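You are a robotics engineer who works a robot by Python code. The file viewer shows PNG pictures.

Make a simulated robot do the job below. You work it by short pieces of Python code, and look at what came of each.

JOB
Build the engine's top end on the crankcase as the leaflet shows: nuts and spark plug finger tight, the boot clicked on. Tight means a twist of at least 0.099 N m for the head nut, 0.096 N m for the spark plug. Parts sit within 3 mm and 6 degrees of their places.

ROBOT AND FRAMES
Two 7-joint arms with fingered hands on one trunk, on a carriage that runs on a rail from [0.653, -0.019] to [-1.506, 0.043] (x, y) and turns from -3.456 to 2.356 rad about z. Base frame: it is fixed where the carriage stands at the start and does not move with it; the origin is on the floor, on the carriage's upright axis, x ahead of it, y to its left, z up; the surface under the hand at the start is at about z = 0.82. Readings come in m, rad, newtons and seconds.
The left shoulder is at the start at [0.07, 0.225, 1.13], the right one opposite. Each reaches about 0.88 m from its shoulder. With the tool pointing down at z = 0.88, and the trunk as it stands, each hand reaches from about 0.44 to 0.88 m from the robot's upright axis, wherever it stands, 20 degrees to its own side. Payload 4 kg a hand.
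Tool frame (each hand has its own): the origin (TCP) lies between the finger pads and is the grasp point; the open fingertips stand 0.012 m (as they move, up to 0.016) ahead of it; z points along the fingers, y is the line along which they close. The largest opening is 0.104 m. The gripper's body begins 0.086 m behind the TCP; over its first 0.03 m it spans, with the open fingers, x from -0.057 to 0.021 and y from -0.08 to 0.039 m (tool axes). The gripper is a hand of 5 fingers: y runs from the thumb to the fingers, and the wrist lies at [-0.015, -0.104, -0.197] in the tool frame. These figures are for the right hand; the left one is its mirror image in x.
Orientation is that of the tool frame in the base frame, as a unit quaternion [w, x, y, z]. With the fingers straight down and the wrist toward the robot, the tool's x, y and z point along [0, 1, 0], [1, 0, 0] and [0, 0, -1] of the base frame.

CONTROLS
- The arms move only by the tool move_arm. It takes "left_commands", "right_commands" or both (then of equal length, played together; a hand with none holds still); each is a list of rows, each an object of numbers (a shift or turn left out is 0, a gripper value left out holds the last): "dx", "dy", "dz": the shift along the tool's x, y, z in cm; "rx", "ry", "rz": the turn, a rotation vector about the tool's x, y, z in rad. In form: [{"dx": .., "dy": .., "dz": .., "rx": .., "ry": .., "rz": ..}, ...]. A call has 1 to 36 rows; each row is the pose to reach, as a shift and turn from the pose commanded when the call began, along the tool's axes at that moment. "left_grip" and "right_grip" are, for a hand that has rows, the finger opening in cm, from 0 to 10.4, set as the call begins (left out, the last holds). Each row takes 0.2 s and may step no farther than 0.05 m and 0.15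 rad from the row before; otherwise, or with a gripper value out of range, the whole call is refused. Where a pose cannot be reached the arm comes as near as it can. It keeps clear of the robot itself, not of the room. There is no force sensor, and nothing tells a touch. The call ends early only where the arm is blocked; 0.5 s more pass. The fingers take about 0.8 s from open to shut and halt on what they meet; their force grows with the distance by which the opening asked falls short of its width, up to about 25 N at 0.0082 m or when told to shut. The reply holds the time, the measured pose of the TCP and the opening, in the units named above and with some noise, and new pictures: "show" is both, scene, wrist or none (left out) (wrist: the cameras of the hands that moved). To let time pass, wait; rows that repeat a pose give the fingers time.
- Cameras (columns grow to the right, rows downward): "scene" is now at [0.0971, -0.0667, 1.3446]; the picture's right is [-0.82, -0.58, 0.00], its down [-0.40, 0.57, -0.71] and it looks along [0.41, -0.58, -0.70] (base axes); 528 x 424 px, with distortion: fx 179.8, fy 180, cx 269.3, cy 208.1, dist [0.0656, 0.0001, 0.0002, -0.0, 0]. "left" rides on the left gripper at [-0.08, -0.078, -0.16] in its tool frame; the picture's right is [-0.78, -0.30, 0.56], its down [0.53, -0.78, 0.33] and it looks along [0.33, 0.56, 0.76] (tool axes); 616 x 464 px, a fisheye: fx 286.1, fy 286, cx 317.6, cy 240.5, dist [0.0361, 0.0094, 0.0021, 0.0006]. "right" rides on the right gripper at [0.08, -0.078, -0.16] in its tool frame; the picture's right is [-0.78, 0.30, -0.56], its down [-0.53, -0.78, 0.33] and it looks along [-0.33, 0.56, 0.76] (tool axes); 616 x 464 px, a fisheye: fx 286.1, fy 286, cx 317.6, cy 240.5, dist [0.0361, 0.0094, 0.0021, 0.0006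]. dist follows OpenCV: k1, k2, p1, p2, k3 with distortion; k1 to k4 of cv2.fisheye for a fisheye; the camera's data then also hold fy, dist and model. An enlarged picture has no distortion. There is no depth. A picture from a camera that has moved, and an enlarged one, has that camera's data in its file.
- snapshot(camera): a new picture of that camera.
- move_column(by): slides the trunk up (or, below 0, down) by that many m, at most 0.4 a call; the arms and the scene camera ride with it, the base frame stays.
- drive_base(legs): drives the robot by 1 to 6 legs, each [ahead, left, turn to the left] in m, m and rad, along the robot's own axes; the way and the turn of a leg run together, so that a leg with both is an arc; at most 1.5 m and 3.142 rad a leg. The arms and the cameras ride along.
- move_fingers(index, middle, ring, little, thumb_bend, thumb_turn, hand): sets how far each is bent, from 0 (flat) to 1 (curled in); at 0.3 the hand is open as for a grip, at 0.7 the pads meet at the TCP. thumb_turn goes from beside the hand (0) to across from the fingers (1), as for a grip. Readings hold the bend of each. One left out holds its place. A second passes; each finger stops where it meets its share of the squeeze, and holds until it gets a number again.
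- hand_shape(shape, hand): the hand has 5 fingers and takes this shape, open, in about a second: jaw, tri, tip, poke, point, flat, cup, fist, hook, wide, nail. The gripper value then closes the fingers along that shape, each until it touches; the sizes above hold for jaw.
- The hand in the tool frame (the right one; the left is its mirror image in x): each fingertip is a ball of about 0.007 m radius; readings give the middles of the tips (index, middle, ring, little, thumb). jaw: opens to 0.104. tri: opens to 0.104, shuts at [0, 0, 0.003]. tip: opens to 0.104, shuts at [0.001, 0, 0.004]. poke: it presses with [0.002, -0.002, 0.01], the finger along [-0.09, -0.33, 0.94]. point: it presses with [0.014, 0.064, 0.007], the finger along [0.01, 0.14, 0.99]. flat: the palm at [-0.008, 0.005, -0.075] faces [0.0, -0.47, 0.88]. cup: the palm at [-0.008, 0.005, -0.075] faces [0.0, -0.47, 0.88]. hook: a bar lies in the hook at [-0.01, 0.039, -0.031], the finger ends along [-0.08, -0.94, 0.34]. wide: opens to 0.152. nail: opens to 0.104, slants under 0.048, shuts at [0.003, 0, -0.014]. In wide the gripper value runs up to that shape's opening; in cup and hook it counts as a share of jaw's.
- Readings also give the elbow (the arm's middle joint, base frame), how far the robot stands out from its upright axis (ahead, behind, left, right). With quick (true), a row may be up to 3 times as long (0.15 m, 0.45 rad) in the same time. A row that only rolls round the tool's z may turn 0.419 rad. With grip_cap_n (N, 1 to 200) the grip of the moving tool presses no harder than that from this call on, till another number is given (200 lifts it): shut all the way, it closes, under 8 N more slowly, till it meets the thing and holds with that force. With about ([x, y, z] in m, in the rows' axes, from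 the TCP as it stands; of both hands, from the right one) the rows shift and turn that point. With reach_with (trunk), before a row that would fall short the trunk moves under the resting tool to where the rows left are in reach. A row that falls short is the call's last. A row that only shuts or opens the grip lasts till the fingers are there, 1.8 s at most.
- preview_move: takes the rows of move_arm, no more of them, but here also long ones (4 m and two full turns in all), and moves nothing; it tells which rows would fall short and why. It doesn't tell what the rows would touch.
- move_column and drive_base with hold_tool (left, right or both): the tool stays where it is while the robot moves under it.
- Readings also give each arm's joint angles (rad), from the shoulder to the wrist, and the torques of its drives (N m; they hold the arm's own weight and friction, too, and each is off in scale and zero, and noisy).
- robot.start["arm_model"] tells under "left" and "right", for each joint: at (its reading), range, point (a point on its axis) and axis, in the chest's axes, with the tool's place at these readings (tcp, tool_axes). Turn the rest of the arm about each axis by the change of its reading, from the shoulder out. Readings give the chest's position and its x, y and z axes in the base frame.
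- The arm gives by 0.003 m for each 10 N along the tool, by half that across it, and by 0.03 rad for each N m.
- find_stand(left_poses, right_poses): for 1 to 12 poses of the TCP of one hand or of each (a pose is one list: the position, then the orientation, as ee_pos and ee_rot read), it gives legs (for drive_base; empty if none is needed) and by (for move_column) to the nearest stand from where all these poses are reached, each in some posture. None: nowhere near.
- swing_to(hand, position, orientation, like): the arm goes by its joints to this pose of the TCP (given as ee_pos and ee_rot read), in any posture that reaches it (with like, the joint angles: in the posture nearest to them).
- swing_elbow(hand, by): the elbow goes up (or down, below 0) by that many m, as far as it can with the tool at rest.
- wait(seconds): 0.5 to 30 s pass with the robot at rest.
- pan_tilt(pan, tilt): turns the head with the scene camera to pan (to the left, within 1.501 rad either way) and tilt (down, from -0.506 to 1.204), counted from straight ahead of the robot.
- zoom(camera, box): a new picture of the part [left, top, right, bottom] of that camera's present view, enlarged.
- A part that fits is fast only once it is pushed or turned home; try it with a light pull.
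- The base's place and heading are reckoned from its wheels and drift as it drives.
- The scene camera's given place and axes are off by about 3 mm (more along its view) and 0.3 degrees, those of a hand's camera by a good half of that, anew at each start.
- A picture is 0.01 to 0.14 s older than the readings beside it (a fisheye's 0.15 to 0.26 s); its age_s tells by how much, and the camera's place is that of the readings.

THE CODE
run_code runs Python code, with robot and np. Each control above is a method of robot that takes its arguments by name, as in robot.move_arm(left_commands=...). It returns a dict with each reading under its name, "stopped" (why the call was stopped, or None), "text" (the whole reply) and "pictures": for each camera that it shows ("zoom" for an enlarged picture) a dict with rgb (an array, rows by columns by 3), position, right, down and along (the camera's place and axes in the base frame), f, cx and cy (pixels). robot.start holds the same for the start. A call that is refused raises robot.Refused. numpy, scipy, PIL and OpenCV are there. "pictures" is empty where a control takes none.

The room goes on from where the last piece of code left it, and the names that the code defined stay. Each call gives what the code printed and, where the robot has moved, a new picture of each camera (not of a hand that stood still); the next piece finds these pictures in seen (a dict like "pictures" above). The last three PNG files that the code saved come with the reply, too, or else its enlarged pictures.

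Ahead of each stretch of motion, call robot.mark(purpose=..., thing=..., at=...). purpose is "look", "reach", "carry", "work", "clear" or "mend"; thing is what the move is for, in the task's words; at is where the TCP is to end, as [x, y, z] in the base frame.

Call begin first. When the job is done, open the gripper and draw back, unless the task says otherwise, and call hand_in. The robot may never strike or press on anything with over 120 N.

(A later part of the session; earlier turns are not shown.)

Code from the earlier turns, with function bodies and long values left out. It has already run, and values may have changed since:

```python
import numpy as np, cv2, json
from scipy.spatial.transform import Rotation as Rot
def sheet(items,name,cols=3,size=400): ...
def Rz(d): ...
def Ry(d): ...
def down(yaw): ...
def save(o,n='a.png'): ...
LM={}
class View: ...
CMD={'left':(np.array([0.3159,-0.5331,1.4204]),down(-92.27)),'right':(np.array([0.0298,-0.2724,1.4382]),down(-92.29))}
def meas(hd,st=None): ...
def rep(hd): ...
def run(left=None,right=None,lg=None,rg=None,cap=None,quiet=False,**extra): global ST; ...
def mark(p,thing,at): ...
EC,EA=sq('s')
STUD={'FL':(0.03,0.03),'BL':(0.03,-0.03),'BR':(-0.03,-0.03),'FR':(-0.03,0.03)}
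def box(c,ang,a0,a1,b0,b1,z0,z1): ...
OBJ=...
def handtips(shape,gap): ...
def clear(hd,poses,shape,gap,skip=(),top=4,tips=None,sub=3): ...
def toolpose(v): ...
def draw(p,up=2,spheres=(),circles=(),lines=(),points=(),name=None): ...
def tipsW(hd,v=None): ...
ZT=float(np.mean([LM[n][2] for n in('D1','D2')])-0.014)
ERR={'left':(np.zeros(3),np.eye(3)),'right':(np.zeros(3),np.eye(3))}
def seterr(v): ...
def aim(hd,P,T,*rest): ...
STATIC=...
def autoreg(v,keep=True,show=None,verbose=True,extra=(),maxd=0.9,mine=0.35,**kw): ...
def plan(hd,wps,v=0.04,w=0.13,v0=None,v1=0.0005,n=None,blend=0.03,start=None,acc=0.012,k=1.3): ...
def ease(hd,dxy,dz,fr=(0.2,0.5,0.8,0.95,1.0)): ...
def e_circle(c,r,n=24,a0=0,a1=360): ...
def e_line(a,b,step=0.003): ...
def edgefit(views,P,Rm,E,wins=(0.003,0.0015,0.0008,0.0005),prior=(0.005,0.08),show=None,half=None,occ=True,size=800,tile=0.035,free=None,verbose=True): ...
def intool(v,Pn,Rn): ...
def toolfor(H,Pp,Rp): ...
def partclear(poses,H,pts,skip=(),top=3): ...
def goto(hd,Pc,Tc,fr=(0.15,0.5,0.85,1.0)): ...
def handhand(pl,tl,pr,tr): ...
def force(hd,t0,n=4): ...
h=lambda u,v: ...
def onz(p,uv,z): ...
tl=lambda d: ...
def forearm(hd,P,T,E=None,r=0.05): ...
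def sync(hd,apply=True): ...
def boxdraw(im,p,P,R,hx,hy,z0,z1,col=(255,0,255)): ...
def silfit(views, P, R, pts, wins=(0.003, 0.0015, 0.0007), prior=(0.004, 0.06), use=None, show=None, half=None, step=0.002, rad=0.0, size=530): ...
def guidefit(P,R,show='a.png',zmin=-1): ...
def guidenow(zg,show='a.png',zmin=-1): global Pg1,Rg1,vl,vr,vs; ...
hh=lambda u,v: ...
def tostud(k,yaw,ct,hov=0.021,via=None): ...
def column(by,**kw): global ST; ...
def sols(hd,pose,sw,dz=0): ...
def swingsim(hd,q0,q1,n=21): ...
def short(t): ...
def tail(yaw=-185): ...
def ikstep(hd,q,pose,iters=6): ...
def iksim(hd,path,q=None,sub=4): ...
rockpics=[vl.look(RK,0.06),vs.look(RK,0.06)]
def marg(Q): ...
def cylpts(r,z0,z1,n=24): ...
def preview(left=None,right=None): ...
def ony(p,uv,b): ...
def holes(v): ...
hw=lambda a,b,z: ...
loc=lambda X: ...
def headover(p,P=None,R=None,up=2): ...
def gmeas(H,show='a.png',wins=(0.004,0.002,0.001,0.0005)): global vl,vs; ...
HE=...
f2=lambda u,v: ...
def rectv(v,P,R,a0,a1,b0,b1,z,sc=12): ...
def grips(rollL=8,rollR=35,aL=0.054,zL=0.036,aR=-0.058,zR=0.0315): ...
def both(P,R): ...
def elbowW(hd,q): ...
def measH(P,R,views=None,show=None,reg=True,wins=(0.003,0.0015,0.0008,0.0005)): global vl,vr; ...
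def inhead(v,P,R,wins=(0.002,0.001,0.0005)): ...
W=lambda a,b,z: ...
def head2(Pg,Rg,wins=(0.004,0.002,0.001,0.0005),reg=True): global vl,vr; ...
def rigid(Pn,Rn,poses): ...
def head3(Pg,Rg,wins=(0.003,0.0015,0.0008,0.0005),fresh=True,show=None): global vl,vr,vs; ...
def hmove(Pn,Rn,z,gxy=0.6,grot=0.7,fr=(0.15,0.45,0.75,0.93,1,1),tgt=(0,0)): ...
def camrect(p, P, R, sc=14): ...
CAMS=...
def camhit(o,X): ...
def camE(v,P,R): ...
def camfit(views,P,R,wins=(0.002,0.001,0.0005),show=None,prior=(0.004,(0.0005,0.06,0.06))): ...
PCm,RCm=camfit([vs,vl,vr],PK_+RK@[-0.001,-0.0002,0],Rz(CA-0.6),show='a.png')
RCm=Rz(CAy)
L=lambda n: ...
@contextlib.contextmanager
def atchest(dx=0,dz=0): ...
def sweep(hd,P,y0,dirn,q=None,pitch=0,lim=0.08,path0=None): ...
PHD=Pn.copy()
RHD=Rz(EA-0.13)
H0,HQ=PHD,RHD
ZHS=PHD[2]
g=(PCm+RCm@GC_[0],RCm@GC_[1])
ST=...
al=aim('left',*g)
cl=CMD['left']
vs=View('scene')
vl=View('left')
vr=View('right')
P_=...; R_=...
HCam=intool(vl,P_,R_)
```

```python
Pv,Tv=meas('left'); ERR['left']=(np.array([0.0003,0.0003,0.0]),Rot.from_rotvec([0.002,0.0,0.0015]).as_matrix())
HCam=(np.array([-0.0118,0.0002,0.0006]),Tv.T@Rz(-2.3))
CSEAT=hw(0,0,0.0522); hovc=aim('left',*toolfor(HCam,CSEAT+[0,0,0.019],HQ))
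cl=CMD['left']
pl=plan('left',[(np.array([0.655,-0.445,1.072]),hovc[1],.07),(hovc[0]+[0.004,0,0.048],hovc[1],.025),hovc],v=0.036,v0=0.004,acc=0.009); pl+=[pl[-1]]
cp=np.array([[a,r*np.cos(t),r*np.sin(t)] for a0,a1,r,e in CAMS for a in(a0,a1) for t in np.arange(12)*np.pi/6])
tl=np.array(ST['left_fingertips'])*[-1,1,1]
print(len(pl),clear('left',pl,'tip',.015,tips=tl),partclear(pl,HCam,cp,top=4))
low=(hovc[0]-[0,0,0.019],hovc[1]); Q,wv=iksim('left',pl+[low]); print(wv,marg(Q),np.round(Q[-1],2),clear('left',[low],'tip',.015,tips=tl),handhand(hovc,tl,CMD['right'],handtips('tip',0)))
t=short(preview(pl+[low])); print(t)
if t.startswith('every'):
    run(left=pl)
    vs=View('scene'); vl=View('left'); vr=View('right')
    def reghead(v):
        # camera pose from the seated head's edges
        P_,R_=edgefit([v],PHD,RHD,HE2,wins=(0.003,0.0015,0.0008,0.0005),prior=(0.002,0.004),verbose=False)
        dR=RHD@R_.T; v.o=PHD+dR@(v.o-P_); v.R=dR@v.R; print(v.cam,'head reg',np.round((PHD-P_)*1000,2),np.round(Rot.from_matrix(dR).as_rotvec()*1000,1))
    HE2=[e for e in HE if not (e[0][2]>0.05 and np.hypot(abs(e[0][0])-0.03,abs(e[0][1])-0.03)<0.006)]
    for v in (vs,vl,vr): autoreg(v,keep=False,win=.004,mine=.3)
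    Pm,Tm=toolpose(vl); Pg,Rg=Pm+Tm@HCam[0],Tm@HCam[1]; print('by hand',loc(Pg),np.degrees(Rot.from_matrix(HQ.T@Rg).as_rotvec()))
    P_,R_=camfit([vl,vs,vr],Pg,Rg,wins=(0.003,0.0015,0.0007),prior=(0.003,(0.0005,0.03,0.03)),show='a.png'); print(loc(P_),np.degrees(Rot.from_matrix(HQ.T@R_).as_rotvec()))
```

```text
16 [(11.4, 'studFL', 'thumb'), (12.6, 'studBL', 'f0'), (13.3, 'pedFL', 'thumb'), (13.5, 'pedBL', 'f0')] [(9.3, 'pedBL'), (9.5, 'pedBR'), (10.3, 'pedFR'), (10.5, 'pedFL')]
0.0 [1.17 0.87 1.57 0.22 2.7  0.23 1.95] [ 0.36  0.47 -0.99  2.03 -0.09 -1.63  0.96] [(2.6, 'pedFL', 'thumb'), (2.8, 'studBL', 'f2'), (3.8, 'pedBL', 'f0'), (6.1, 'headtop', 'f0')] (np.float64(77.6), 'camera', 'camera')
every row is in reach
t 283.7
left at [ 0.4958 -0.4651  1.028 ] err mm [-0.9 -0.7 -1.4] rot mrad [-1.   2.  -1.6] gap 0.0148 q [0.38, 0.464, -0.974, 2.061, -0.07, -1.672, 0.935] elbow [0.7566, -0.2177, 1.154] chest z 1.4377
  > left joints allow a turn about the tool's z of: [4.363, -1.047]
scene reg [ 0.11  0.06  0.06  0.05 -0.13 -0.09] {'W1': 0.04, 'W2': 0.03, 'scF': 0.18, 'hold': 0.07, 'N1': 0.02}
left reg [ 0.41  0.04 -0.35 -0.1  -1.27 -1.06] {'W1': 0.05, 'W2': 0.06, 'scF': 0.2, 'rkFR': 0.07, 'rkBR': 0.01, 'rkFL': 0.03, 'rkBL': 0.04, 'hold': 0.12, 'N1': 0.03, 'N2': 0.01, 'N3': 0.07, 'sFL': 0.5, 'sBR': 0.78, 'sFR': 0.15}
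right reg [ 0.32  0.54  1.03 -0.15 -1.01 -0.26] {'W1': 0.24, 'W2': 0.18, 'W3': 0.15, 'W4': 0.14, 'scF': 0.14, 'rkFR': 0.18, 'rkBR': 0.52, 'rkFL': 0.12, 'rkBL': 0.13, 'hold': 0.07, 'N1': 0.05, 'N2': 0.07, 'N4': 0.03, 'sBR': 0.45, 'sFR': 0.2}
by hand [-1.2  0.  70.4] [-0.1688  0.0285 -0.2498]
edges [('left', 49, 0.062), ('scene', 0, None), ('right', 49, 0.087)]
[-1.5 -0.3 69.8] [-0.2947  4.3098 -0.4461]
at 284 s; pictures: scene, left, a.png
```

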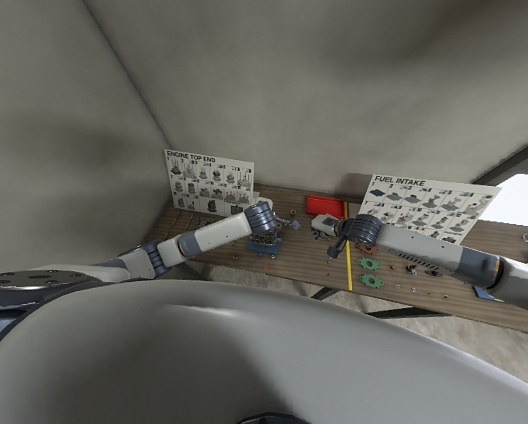

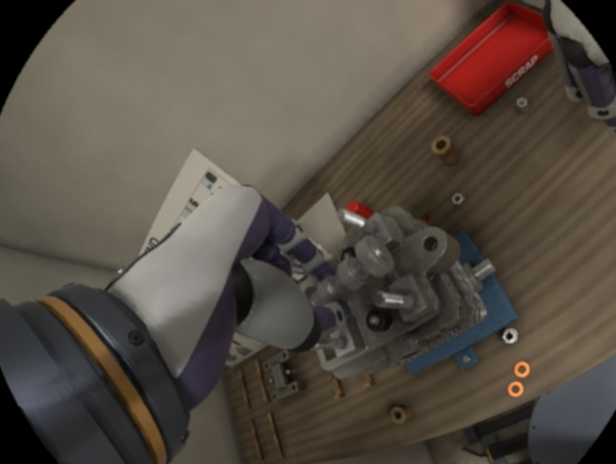

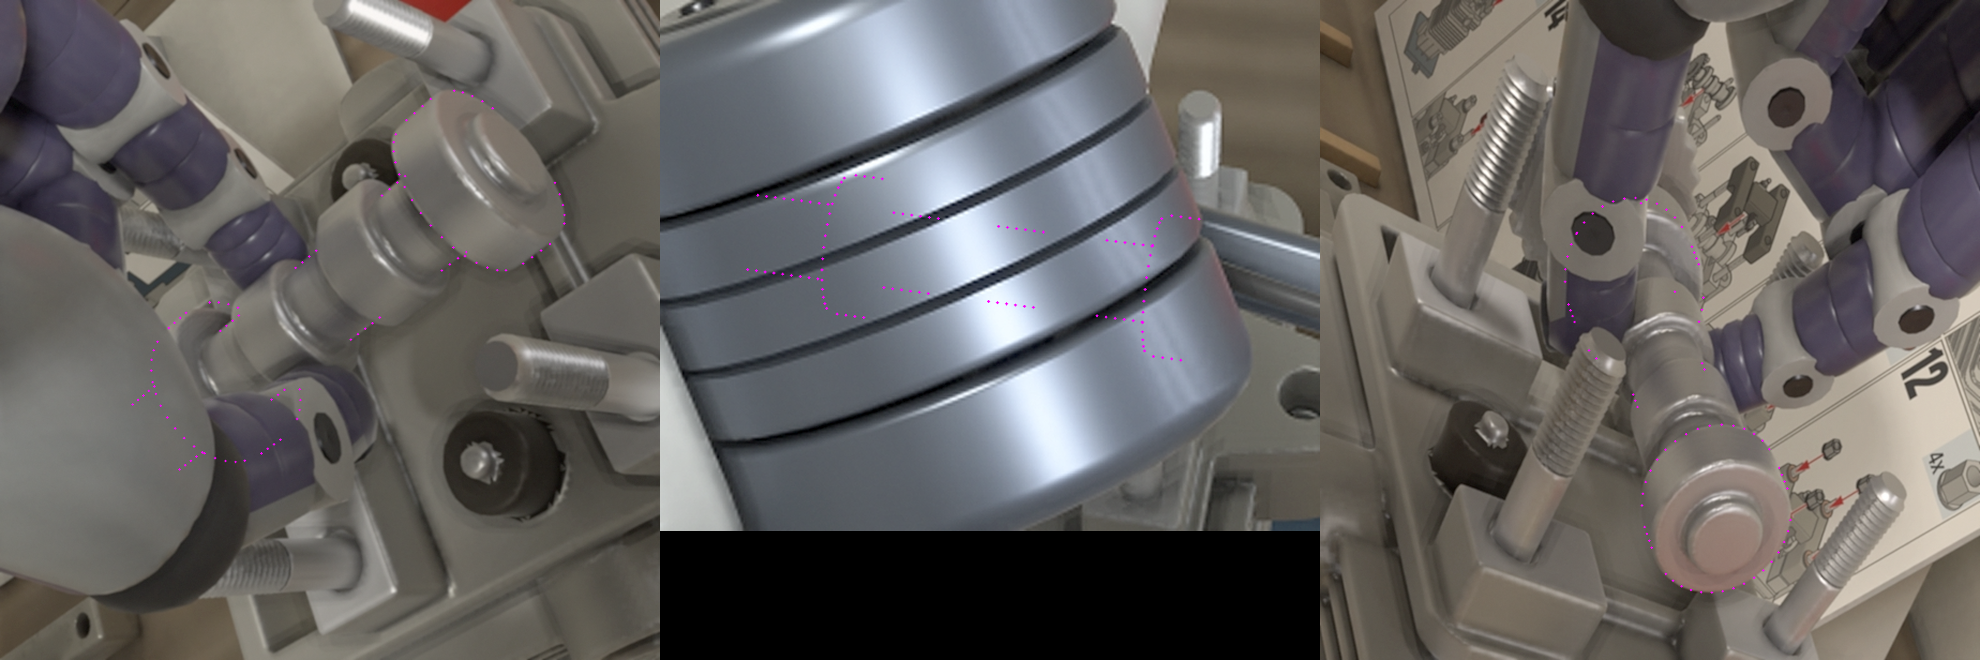

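```python
d=HQ@np.array([0.0012,0.0002,0])
run(left=ease('left',d,-0.0168,fr=(0.1,0.3,0.55,0.78,0.93,1.0)))
vl=View('left'); vr=View('right')
for v in (vl,vr): autoreg(v,keep=False,win=.004,mine=.3,verbose=False)
P_,R_=camfit([vl,vr],hw(0,0,0.0528),HQ@Ry(1.5),wins=(0.003,0.0015,0.0007),prior=(0.003,(0.0005,0.05,0.03)),show='a.png'); print(loc(P_),np.degrees(Rot.from_matrix(HQ.T@R_).as_rotvec()),[loc(x) for x in tipsW('left',vl)[[0,4]]])
```

```text
t 285.2
left at [ 0.4993 -0.465   1.0118] err mm [ 1.4 -0.8 -0.8] rot mrad [-2.6  0.  -5.8] gap 0.0148 q [0.358, 0.473, -0.981, 2.032, -0.087, -1.623, 0.949] elbow [0.7578, -0.2166, 1.1537] chest z 1.4377
  > left joints allow a turn about the tool's z of: [4.363, -1.047]
edges [('left', 57, 0.087), ('right', 53, 0.102)]
[ 0.4  0.2 54.1] [-0.0125  2.2196 -0.5467] [array([ 11.6, -12.5,  54.1]), array([11.4, 15.6, 54.6])]
at 285 s; pictures: scene, left, a.png
```

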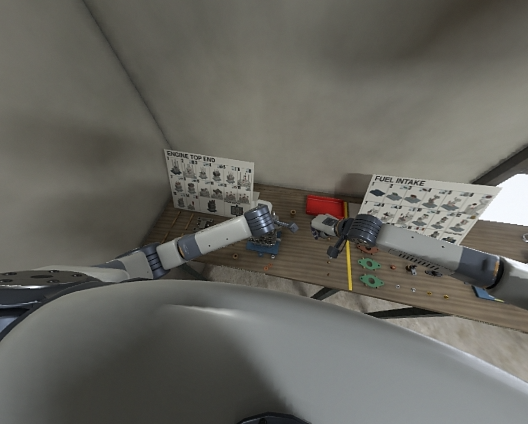

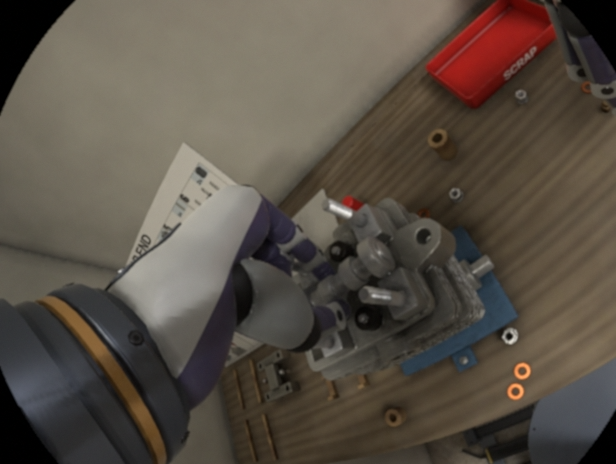

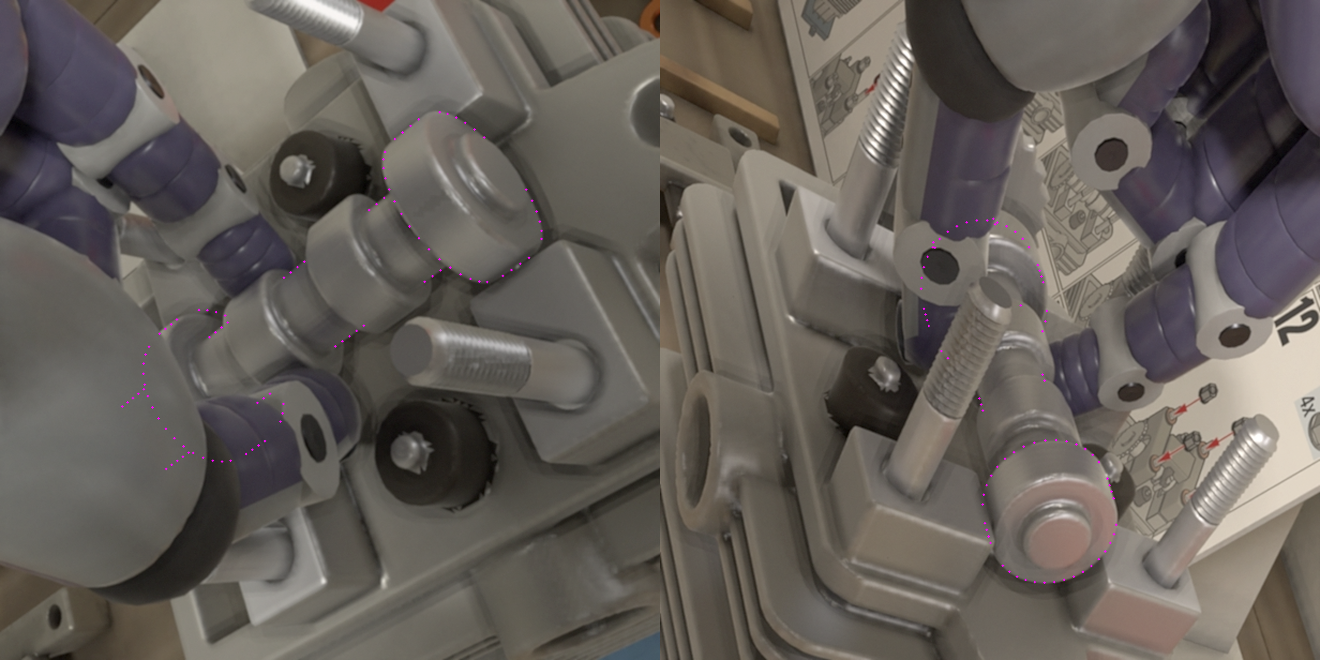

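```python
print(OBJ['rocker'],[ (k,LM[k]) for k in ('rkFR','rkBR','rkFL','rkBL')],type(rockpics),len(rockpics))
RKc=np.mean([LM[k] for k in ('rkFR','rkBR','rkFL','rkBL')],0)
sheet([draw(p,1) for p in rockpics if p is not None]+[draw(vl.look(RKc,0.06),1),draw(vr.look(RKc,0.06),1)],'a.png',3,660); print([p['position'] for p in rockpics if p is not None])
for k in('bat1','bat2','bat3'): print(OBJ[k])
```

```text
('box', array([ 0.8062, -0.4917,  0.8335]), array([[ 1.    ,  0.0082,  0.    ],
       [-0.0082,  1.    , -0.    ],
       [-0.    ,  0.    ,  1.    ]]), array([0.04  , 0.04  , 0.0145])) [('rkFR', array([ 0.7768, -0.4597,  0.8413])), ('rkBR', array([ 0.7763, -0.5197,  0.8413])), ('rkFL', array([ 0.8368, -0.4602,  0.8412])), ('rkBL', array([ 0.8365, -0.5202,  0.8412]))] <class 'list'> 2
[array([ 0.7995, -0.4329,  1.0499]), array([ 0.4096, -0.1273,  1.5678])]
('box', array([ 0.888, -0.39 ,  0.823]), array([[ 0.9996,  0.0279,  0.    ],
       [-0.0279,  0.9996, -0.    ],
       [-0.    ,  0.    ,  1.    ]]), array([0.004, 0.046, 0.004]))
('box', array([ 0.887 , -0.506 ,  0.8231]), array([[ 0.9996,  0.0279,  0.    ],
       [-0.0279,  0.9996, -0.    ],
       [-0.    ,  0.    ,  1.    ]]), array([0.004, 0.046, 0.004]))
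('box', array([ 0.96 , -0.45 ,  0.823]), array([[ 0.9996,  0.0279,  0.    ],
       [-0.0279,  0.9996, -0.    ],
       [-0.    ,  0.    ,  1.    ]]), array([0.004, 0.104, 0.004]))
at 285 s; pictures: a.png
```

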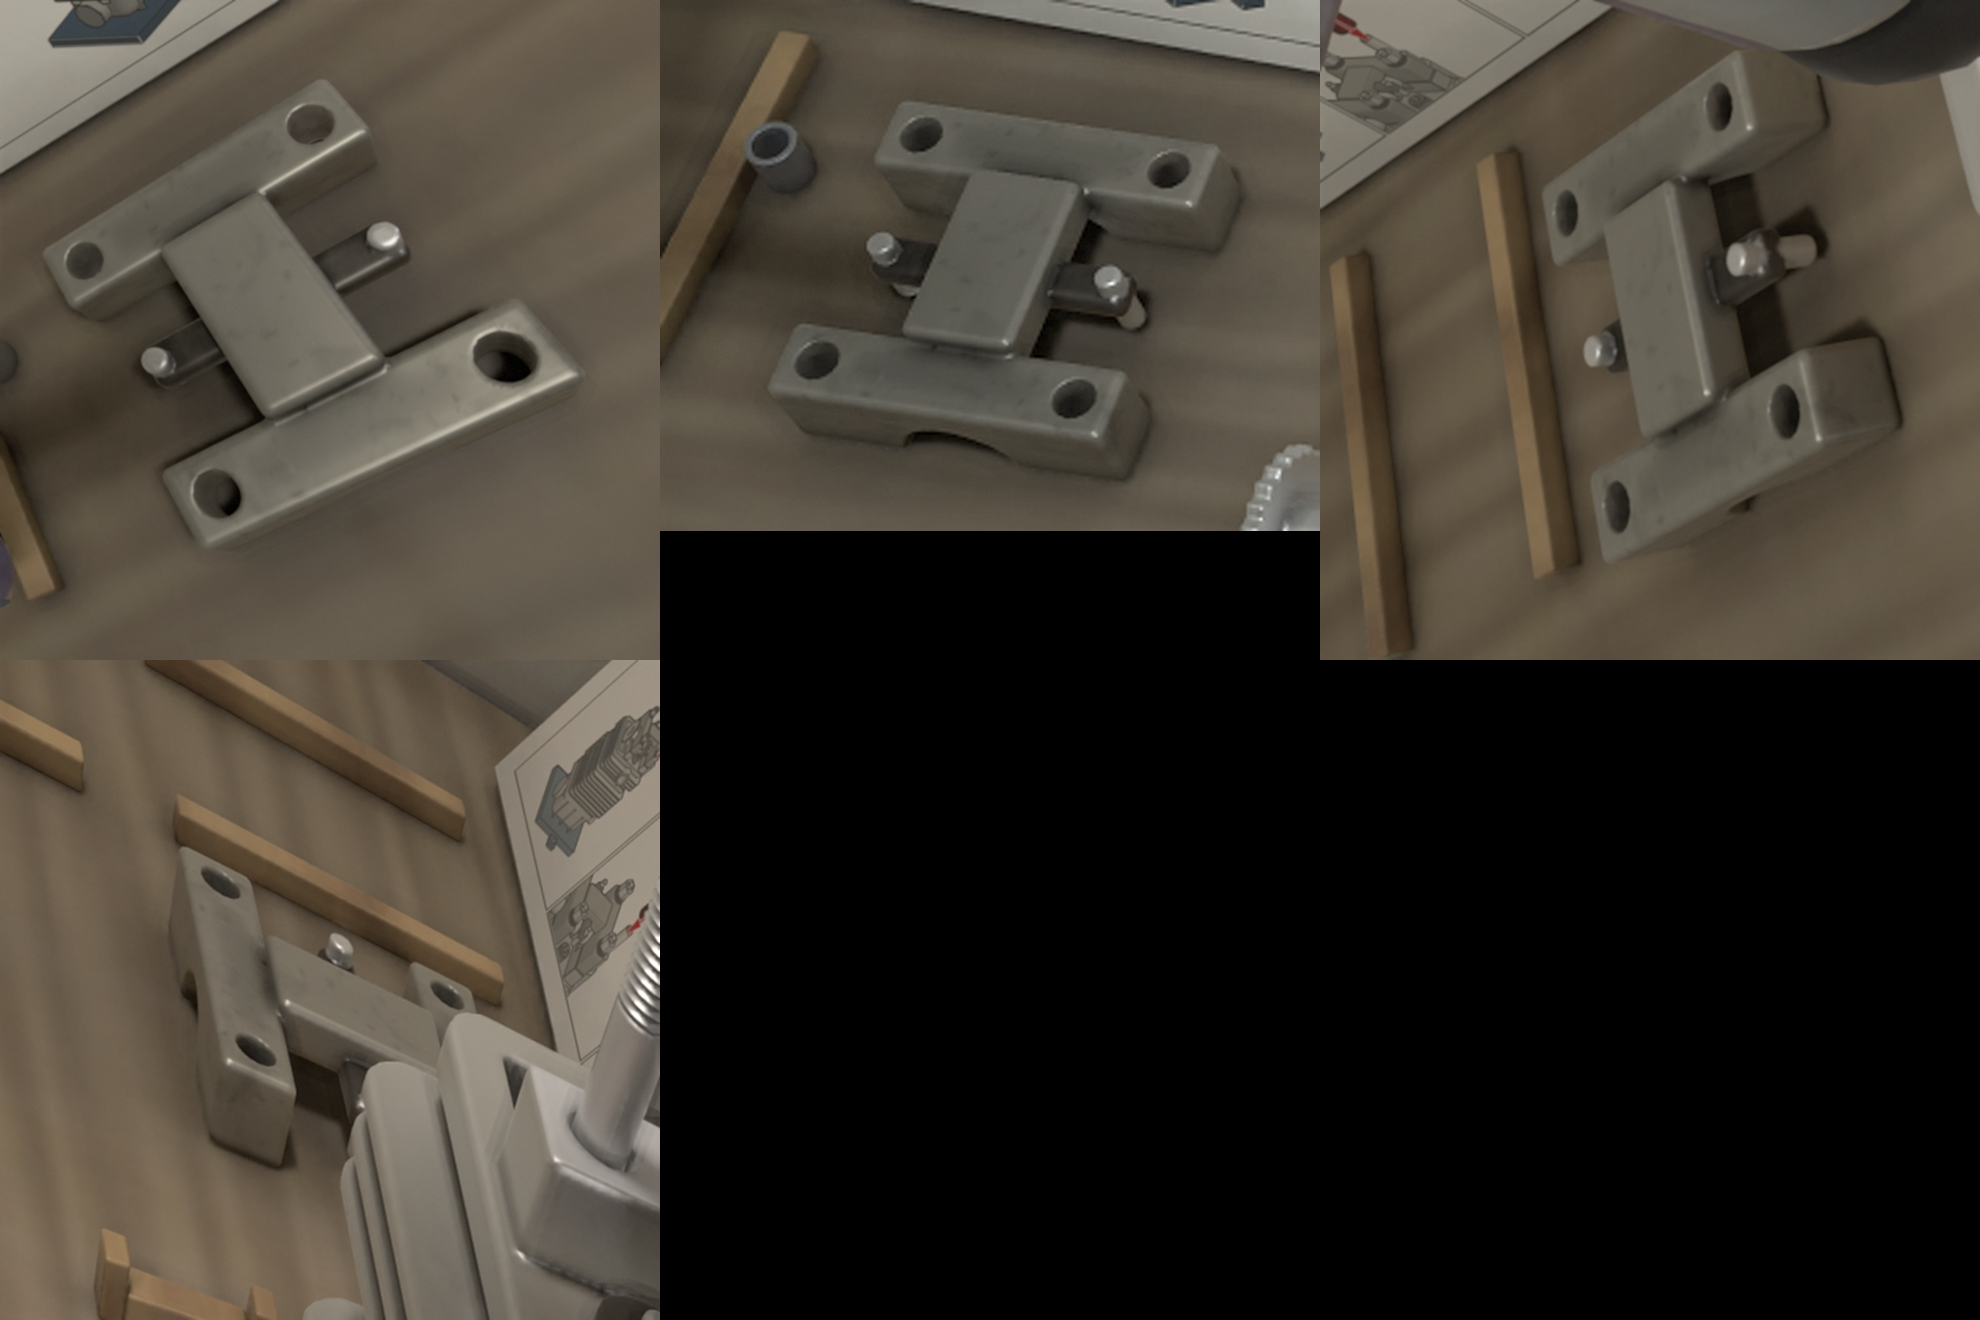

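```python
cl=CMD['left']
run(left=[(cl[0]+[0,0,-0.0015],cl[1])],quiet=True)
RKy=float(np.degrees(np.arctan2(*(LM['rkFL']+LM['rkBL']-LM['rkFR']-LM['rkBR'])[1::-1]))); print(RKy)
PRK=np.r_[RKc[:2],ZT]; RRK=Rz(RKy+90)      # part axes as fitted: a across the rails
Tg=down(RKy-90); gk=(PRK+[0,0,0.0185]-Tg@[0.0005,0,0.005],Tg); hk=(gk[0]+[0,0,0.04],Tg)
cl=CMD['left']
pl=[cl,(cl[0]+[0,0,0.001],cl[1])]+plan('left',[(cl[0]+[0,0,0.068],cl[1],.025),(np.array([0.74,-0.48,1.06]),Tg,.08),hk],v=0.042,v0=0.004,v1=0.002,k=2,start=(cl[0]+[0,0,0.001],cl[1]))
print(len(pl),clear('left',pl,'tip',.026),clear('left',[hk],'tri',.104),clear('left',[gk],'tri',.092,skip=('rocker',)))
Q,wv=iksim('left',pl+[gk]); print(wv,marg(Q),np.round(Q[-1],2))
t=short(preview(pl+[gk])); print(t)
if t.startswith('every'):
    mark('clear','camshaft',cl[0]+[0,0,0.06])
    run(left=pl[:6],lg=2.5,quiet=True)
    vl=View('left'); vr=View('right')
    sheet([draw(v.look(hw(0.005,0,0.052),0.06),1) for v in (vl,vr)],'a.png',2,800)
```

```text
-0.4580369111621817
17 [(1.5, 'pedFL', 'thumb'), (2.1, 'pedBL', 'f0'), (2.7, 'studBL', 'f1'), (7.5, 'headtop', 'f0')] [(28.1, 'rocker', 'f1'), (39.3, 'leaflet', 'f1'), (52.5, 'table', 'f1'), (77.6, 'bat2', 'f1')] [(12.5, 'table', 'f1'), (20.6, 'leaflet', 'f1'), (61.2, 'bat2', 'f1'), (70.2, 'bat1', 'thumb')]
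0.0 [1.11 0.86 1.58 0.28 2.35 0.22 2.05] [ 0.05  0.91 -0.63  1.39  0.48 -0.42  0.62]
every row is in reach
at 288 s; pictures: scene, left, a.png
```

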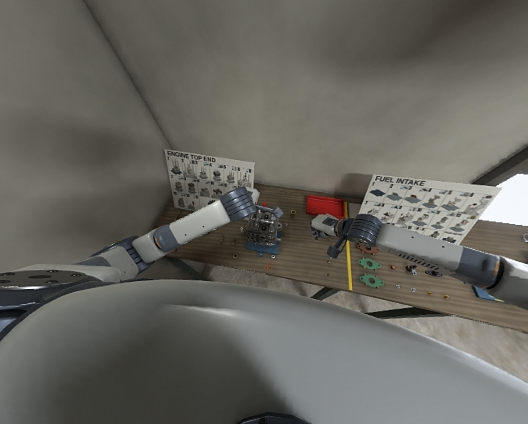

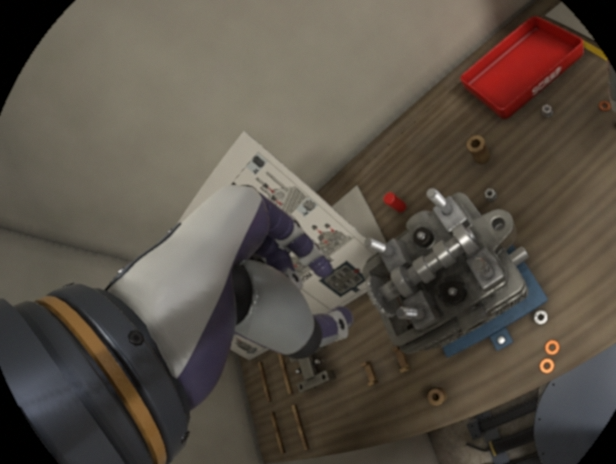

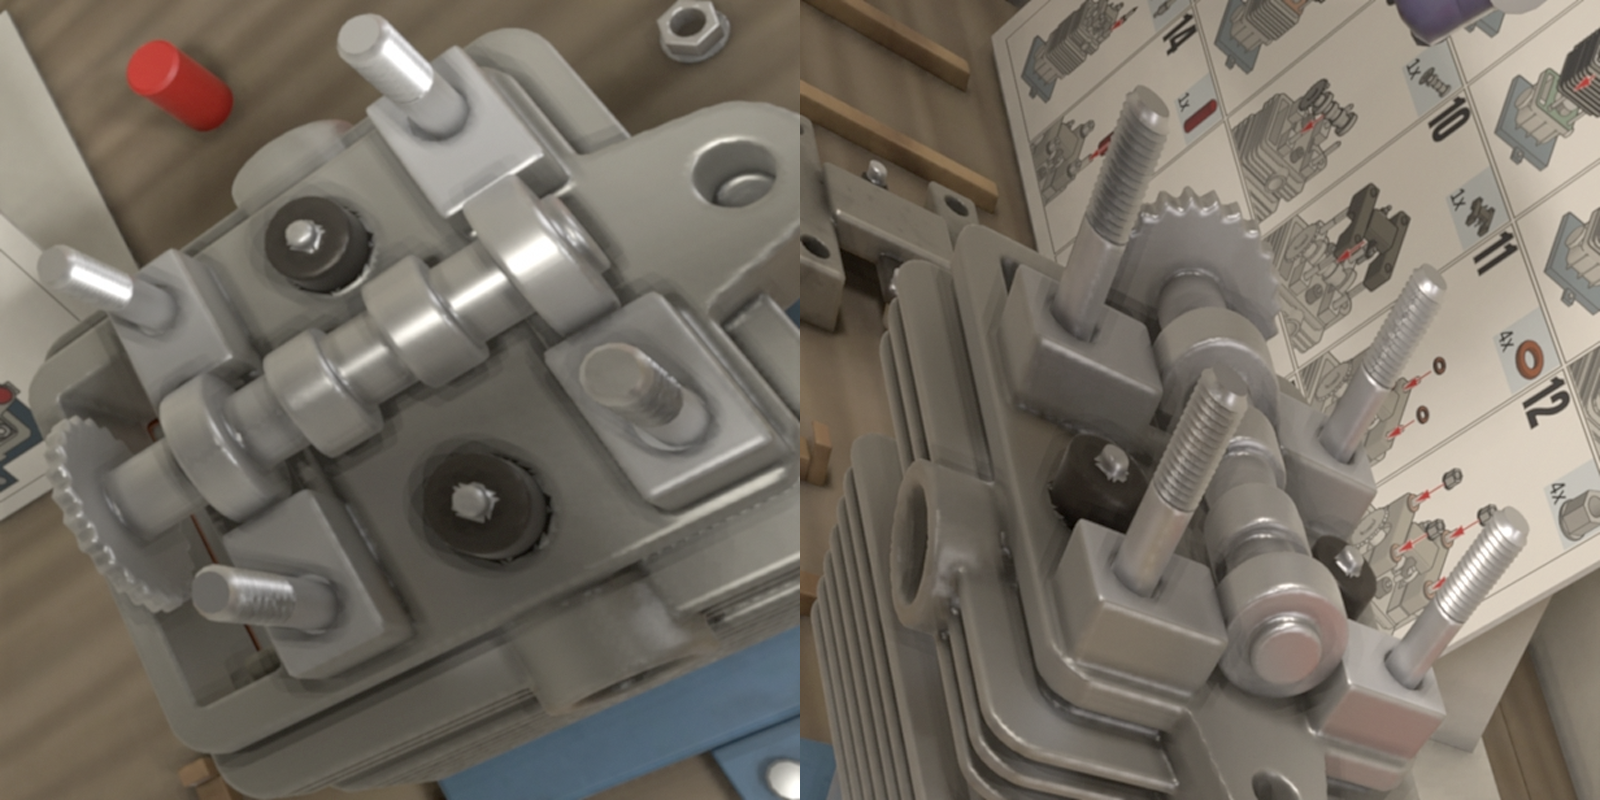

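```python
vs=View('scene')
for v in (vs,vl,vr): autoreg(v,keep=False,win=.004,mine=.3,verbose=False)
P_,R_=camfit([vl,vr,vs],hw(0,0,0.052),HQ,wins=(0.002,0.001,0.0005),prior=(0.003,(0.0005,0.05,0.03))); print(loc(P_),np.degrees(Rot.from_matrix(HQ.T@R_).as_rotvec()))
Pn,Rn=edgefit([vs,vr,vl],PHD,RHD,HE2,wins=(0.001,0.0005)); print('head',loc(Pn),np.degrees(Rot.from_matrix(HQ.T@Rn).as_rotvec()))
if abs(loc(P_)-[0,0,52]).max()<1.8:
    OBJ['cam']=box(P_,EA,-0.037,0.052,-0.013,0.013,ZHS+0.039,ZHS+0.065); OBJ['sprocket']=box(P_,EA,0.052,0.056,-0.015,0.015,ZHS+0.033,ZHS+0.0715)
    pl=plan('left',[(np.array([0.74,-0.48,1.06]),Tg,.08),hk],v=0.042,v1=0.002,k=2)
    mark('reach','rocker holder',gk[0]); run(left=pl,lg=9.2)
    ST=robot.hand_shape(shape='tri',hand='left'); rep('left'); print(ST['left_fingertips'])
```

```text
edges [('left', 107, 0.048), ('right', 76, 0.089), ('scene', 60, 0.12)]
[ 1.3 -0.3 51.1] [-0.0007  0.0272 -0.0606]
edges [('scene', 76, 0.156), ('right', 135, 0.14), ('left', 149, 0.169)]
head [0.1 0.1 0.5] [-0.1287 -0.1197  0.1117]
t 291.1
left at [ 0.8065 -0.4891  0.8825] err mm [ 0.4  0.9 -0.1] rot mrad [ 2. -2.  2.] gap 0.0923 q [0.023, 1.0, -0.604, 1.524, 0.49, -0.492, 0.675] elbow [0.899, -0.1215, 1.2455] chest z 1.4391
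  > left joints allow a turn about the tool's z of: [0.175, -3.491]
left at [ 0.8063 -0.4891  0.8828] err mm [0.2 0.9 0.2] rot mrad [-0. -4.  2.] gap 0.0951 q [0.021, 1.0, -0.604, 1.525, 0.489, -0.494, 0.675] elbow [0.899, -0.1215, 1.2455] chest z 1.4391
[[-0.0082, 0.0543, 0.0035], [0.0085, 0.0556, 0.004], [0.0246, -0.007, -0.0555], [0.0359, -0.0078, -0.0629], [-0.0004, -0.0594, 0.0021]]
at 292 s; pictures: scene, left, 4176_zoom.png, 4177_zoom.png, 4178_zoom.png
```

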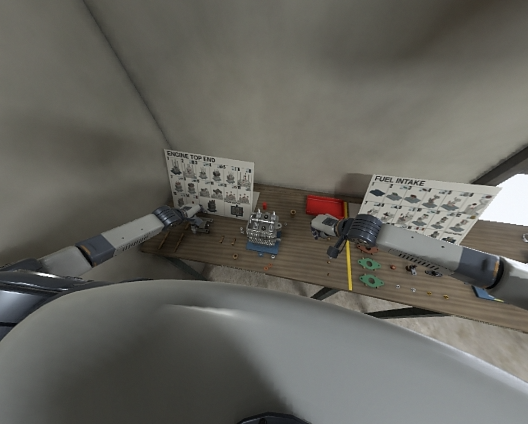

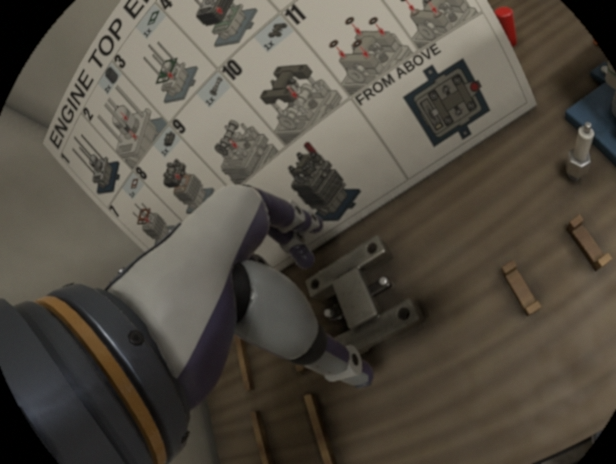

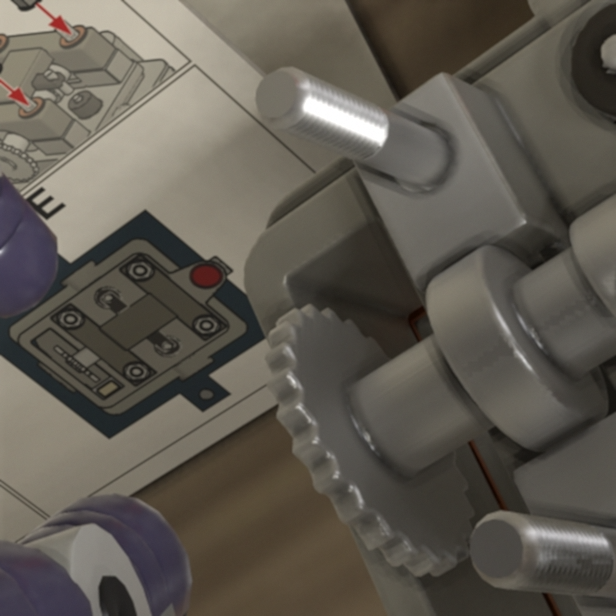

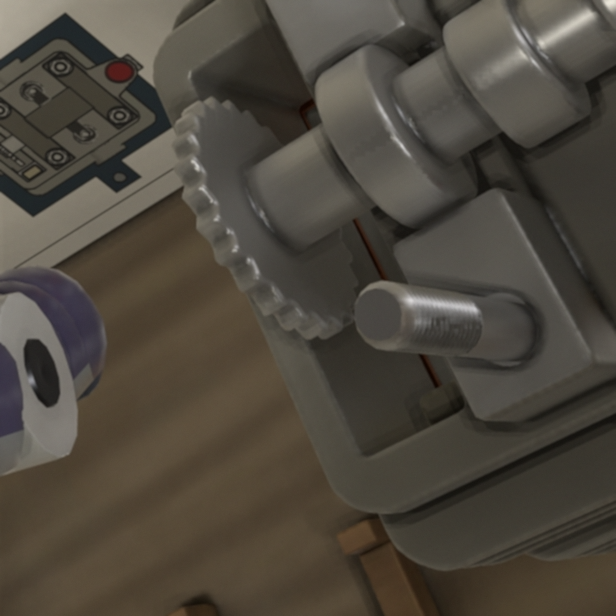

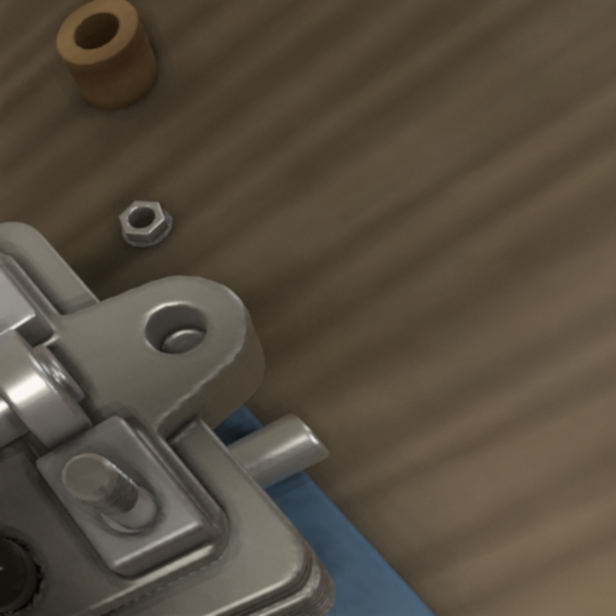

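```python
vs=View('scene'); vl=View('left')
for v in (vs,vl): autoreg(v,keep=False,win=.004,mine=.3)
seterr(vl)
sheet([rectv(v,PRK,RRK,-48,48,-48,48,22.1,8) for v in (vl,vs)],'a.png',2,768)
RE=[]
for a,b in STUD.values(): RE+=e_circle((a,b,0.0221),0.0047,16)
for s in(-1,1):
    RE+=e_line((s*0.0386,-0.036,0.0218),(s*0.0386,0.036,0.0218),0.004)
    for t in(-1,1): RE+=e_line((s*0.024,t*0.0386,0.0218),(s*0.036,t*0.0386,0.0218))+e_line((s*0.0214,t*0.017,0.0218),(s*0.0214,t*0.036,0.0218),0.004)
P_,R_=edgefit([vl,vs],PRK,RRK,RE,wins=(0.0015,0.0008,0.0005),show='b.png'); print((P_-PRK)*1000,np.degrees(Rot.from_matrix(R_@RRK.T).as_rotvec()))
```

```text
scene reg [ 0.08  0.06  0.13  0.02 -0.11 -0.07] {'W1': 0.07, 'W2': 0.06, 'scF': 0.08, 'hold': 0.05, 'N1': 0.04}
left reg [ 1.01 -0.74 -0.8   0.03 -0.14 -0.23] {'rkFR': 0.06, 'rkBR': 0.06, 'rkBL': 0.03}
left true [ 0.8067 -0.4879  0.8829] err mm [0.61 2.08 0.35] rot [ 2.  -3.6  1.9]
edges [('left', 102, 0.085), ('scene', 67, 0.088)]
[-0.3622  0.6119  1.1623] [ 0.4234 -0.0565  0.1621]
at 292 s; pictures: a.png, b.png
```

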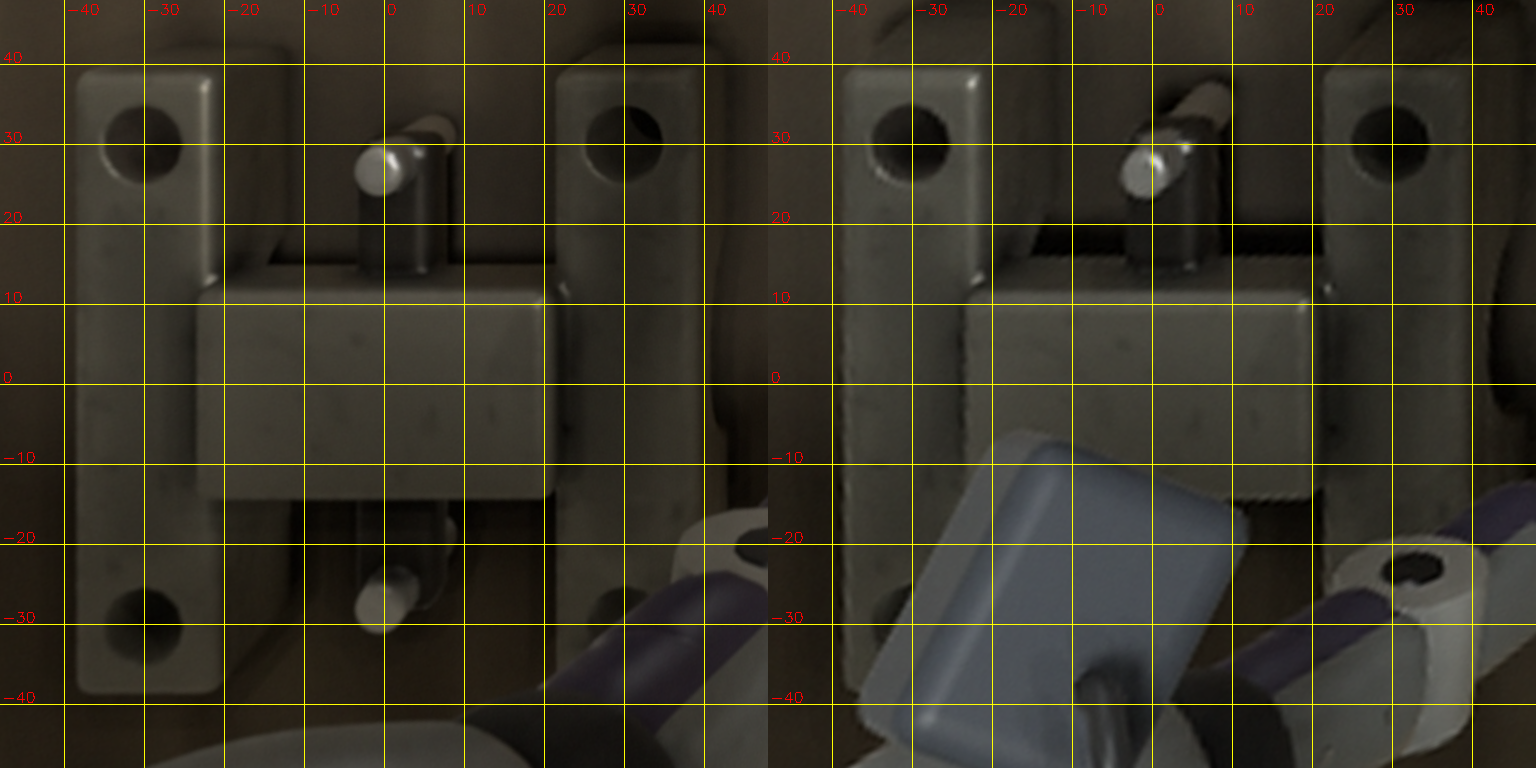

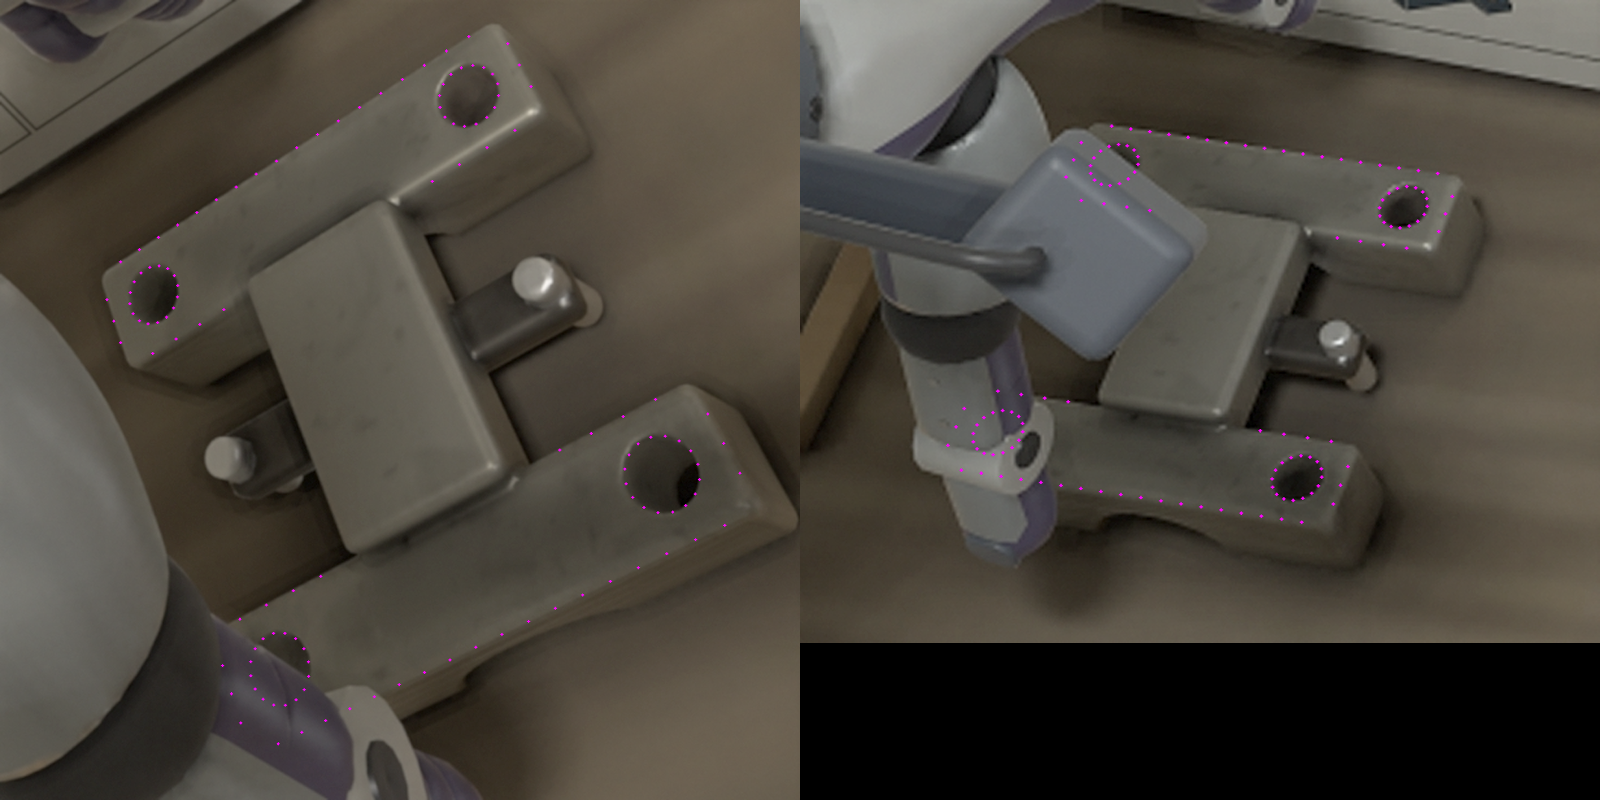

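```python
gk=(PRK+[0,0,0.0175]-Tg@[0.0003,0,0.005],Tg); al=aim('left',*gk)
run(left=goto('left',*al,(0.1,0.32,0.6,0.83,0.96,1.0)),lg=9.0)
vl=View('left'); autoreg(vl,keep=False,win=.004,mine=.3); print(np.round((tipsW('left',vl)[[0,1,4]]-PRK)@RRK*1000,1))
```

```text
t 294.0
left at [ 0.8056 -0.4919  0.8411] err mm [-0.1  0.2 -0.1] rot mrad [2.1 2.4 3.9] gap 0.0916 q [0.068, 0.909, -0.653, 1.367, 0.496, -0.405, 0.616] elbow [0.8816, -0.1301, 1.2221] chest z 1.4391
  > left joints allow a turn about the tool's z of: [0.175, -2.967]
left reg [-0.02  1.84 -0.43  0.32  0.02 -0.31] {'rkFR': 0.1, 'rkBR': 0.1}
[[-49.9   9.6  17.4]
 [-50.4  -8.2  18.2]
 [ 54.2   0.7  19.5]]
at 294 s; pictures: scene, left, 4206_zoom.png, 4207_zoom.png
```

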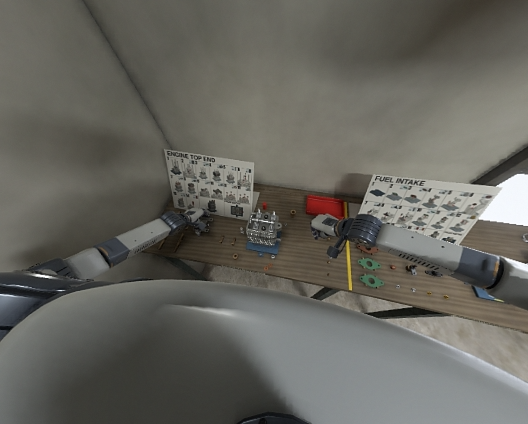

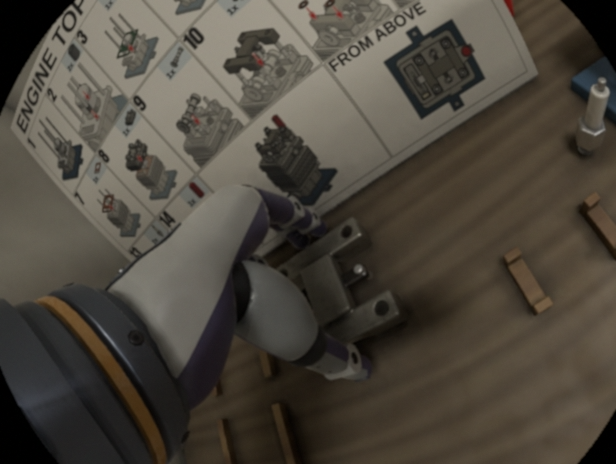

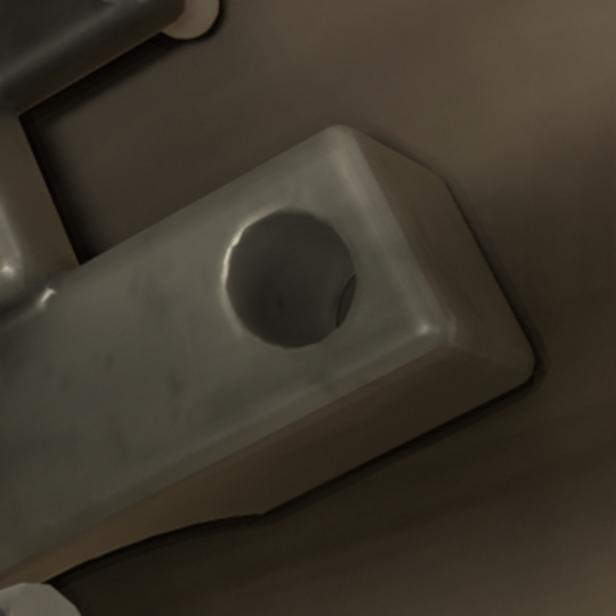

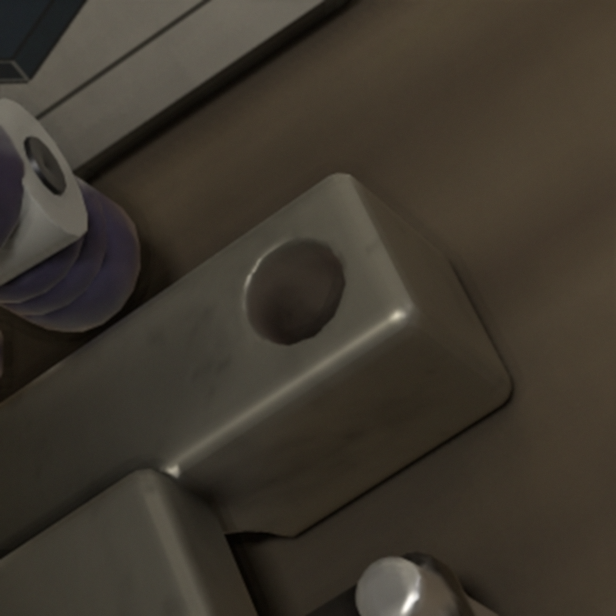

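```python
cl=CMD['left']
run(left=[(cl[0]+[0,-0.0008,-0.001],cl[1])],quiet=True)
run(left=[CMD['left']],lg=0,cap=16,quiet=True); print(ST['left_fingertips'])
for k in ('rkFR','rkBR','rkFL','rkBL'): STATIC.remove(k)
OBJ.pop('rocker')
vl=View('left'); P0_,R0_=edgefit([vl],PRK,RRK,RE,wins=(0.003,0.0015,0.0008,0.0005),prior=((0.003,0.003,0.0003),(0.002,0.002,0.03))); H1=intool(vl,P0_,R0_); print(np.round((tipsW('left',vl)[[0,1,4]]-P0_)@R0_*1000,1))
cl=CMD['left']; mark('carry','rocker holder',hw(0,0,0.075))
run(left=[(cl[0]+[0,0.001*i,z],cl[1]) for i,z in enumerate((0.002,0.008,0.016,0.021,0.022))])
vl=View('left'); Pm,Tm=toolpose(vl); P1_,R1_=edgefit([vl],Pm+Tm@H1[0],Tm@H1[1],RE,wins=(0.003,0.0015,0.0008,0.0005),prior=(0.002,0.02),show='a.png'); H2=intool(vl,P1_,R1_); print(np.round((tipsW('left',vl)[[0,1,4]]-P1_)@R1_*1000,1))
```

```text
[[-0.0085, 0.0453, 0.0043], [0.0092, 0.0452, 0.0037], [0.0255, -0.0068, -0.0576], [0.0361, -0.0079, -0.0639], [-0.0003, -0.0436, 0.0029]]
edges [('left', 82, 0.069)]
part in tool [ 0.47 -0.48 19.44] tilt deg [-0.09 -0.84] yaw 89.79
[[-45.6   9.   15.7]
 [-45.5  -8.7  16.2]
 [ 43.3   0.5  16.1]]
t 297.0
left at [ 0.8054 -0.4897  0.8617] err mm [-0.3 -0.8 -0.5] rot mrad [2.1 2.4 3.9] gap 0.0722 q [0.037, 0.953, -0.621, 1.45, 0.492, -0.449, 0.644] elbow [0.894, -0.123, 1.2341] chest z 1.4391
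  > left joints allow a turn about the tool's z of: [0.175, -3.316]
edges [('left', 79, 0.065)]
part in tool [ 0.29  0.06 19.85] tilt deg [ 0.62 -0.57] yaw 89.72
[[-44.5   8.1  15.6]
 [-43.1  -8.7  16.6]
 [ 43.8   0.6  16.5]]
at 297 s; pictures: scene, left, a.png
```

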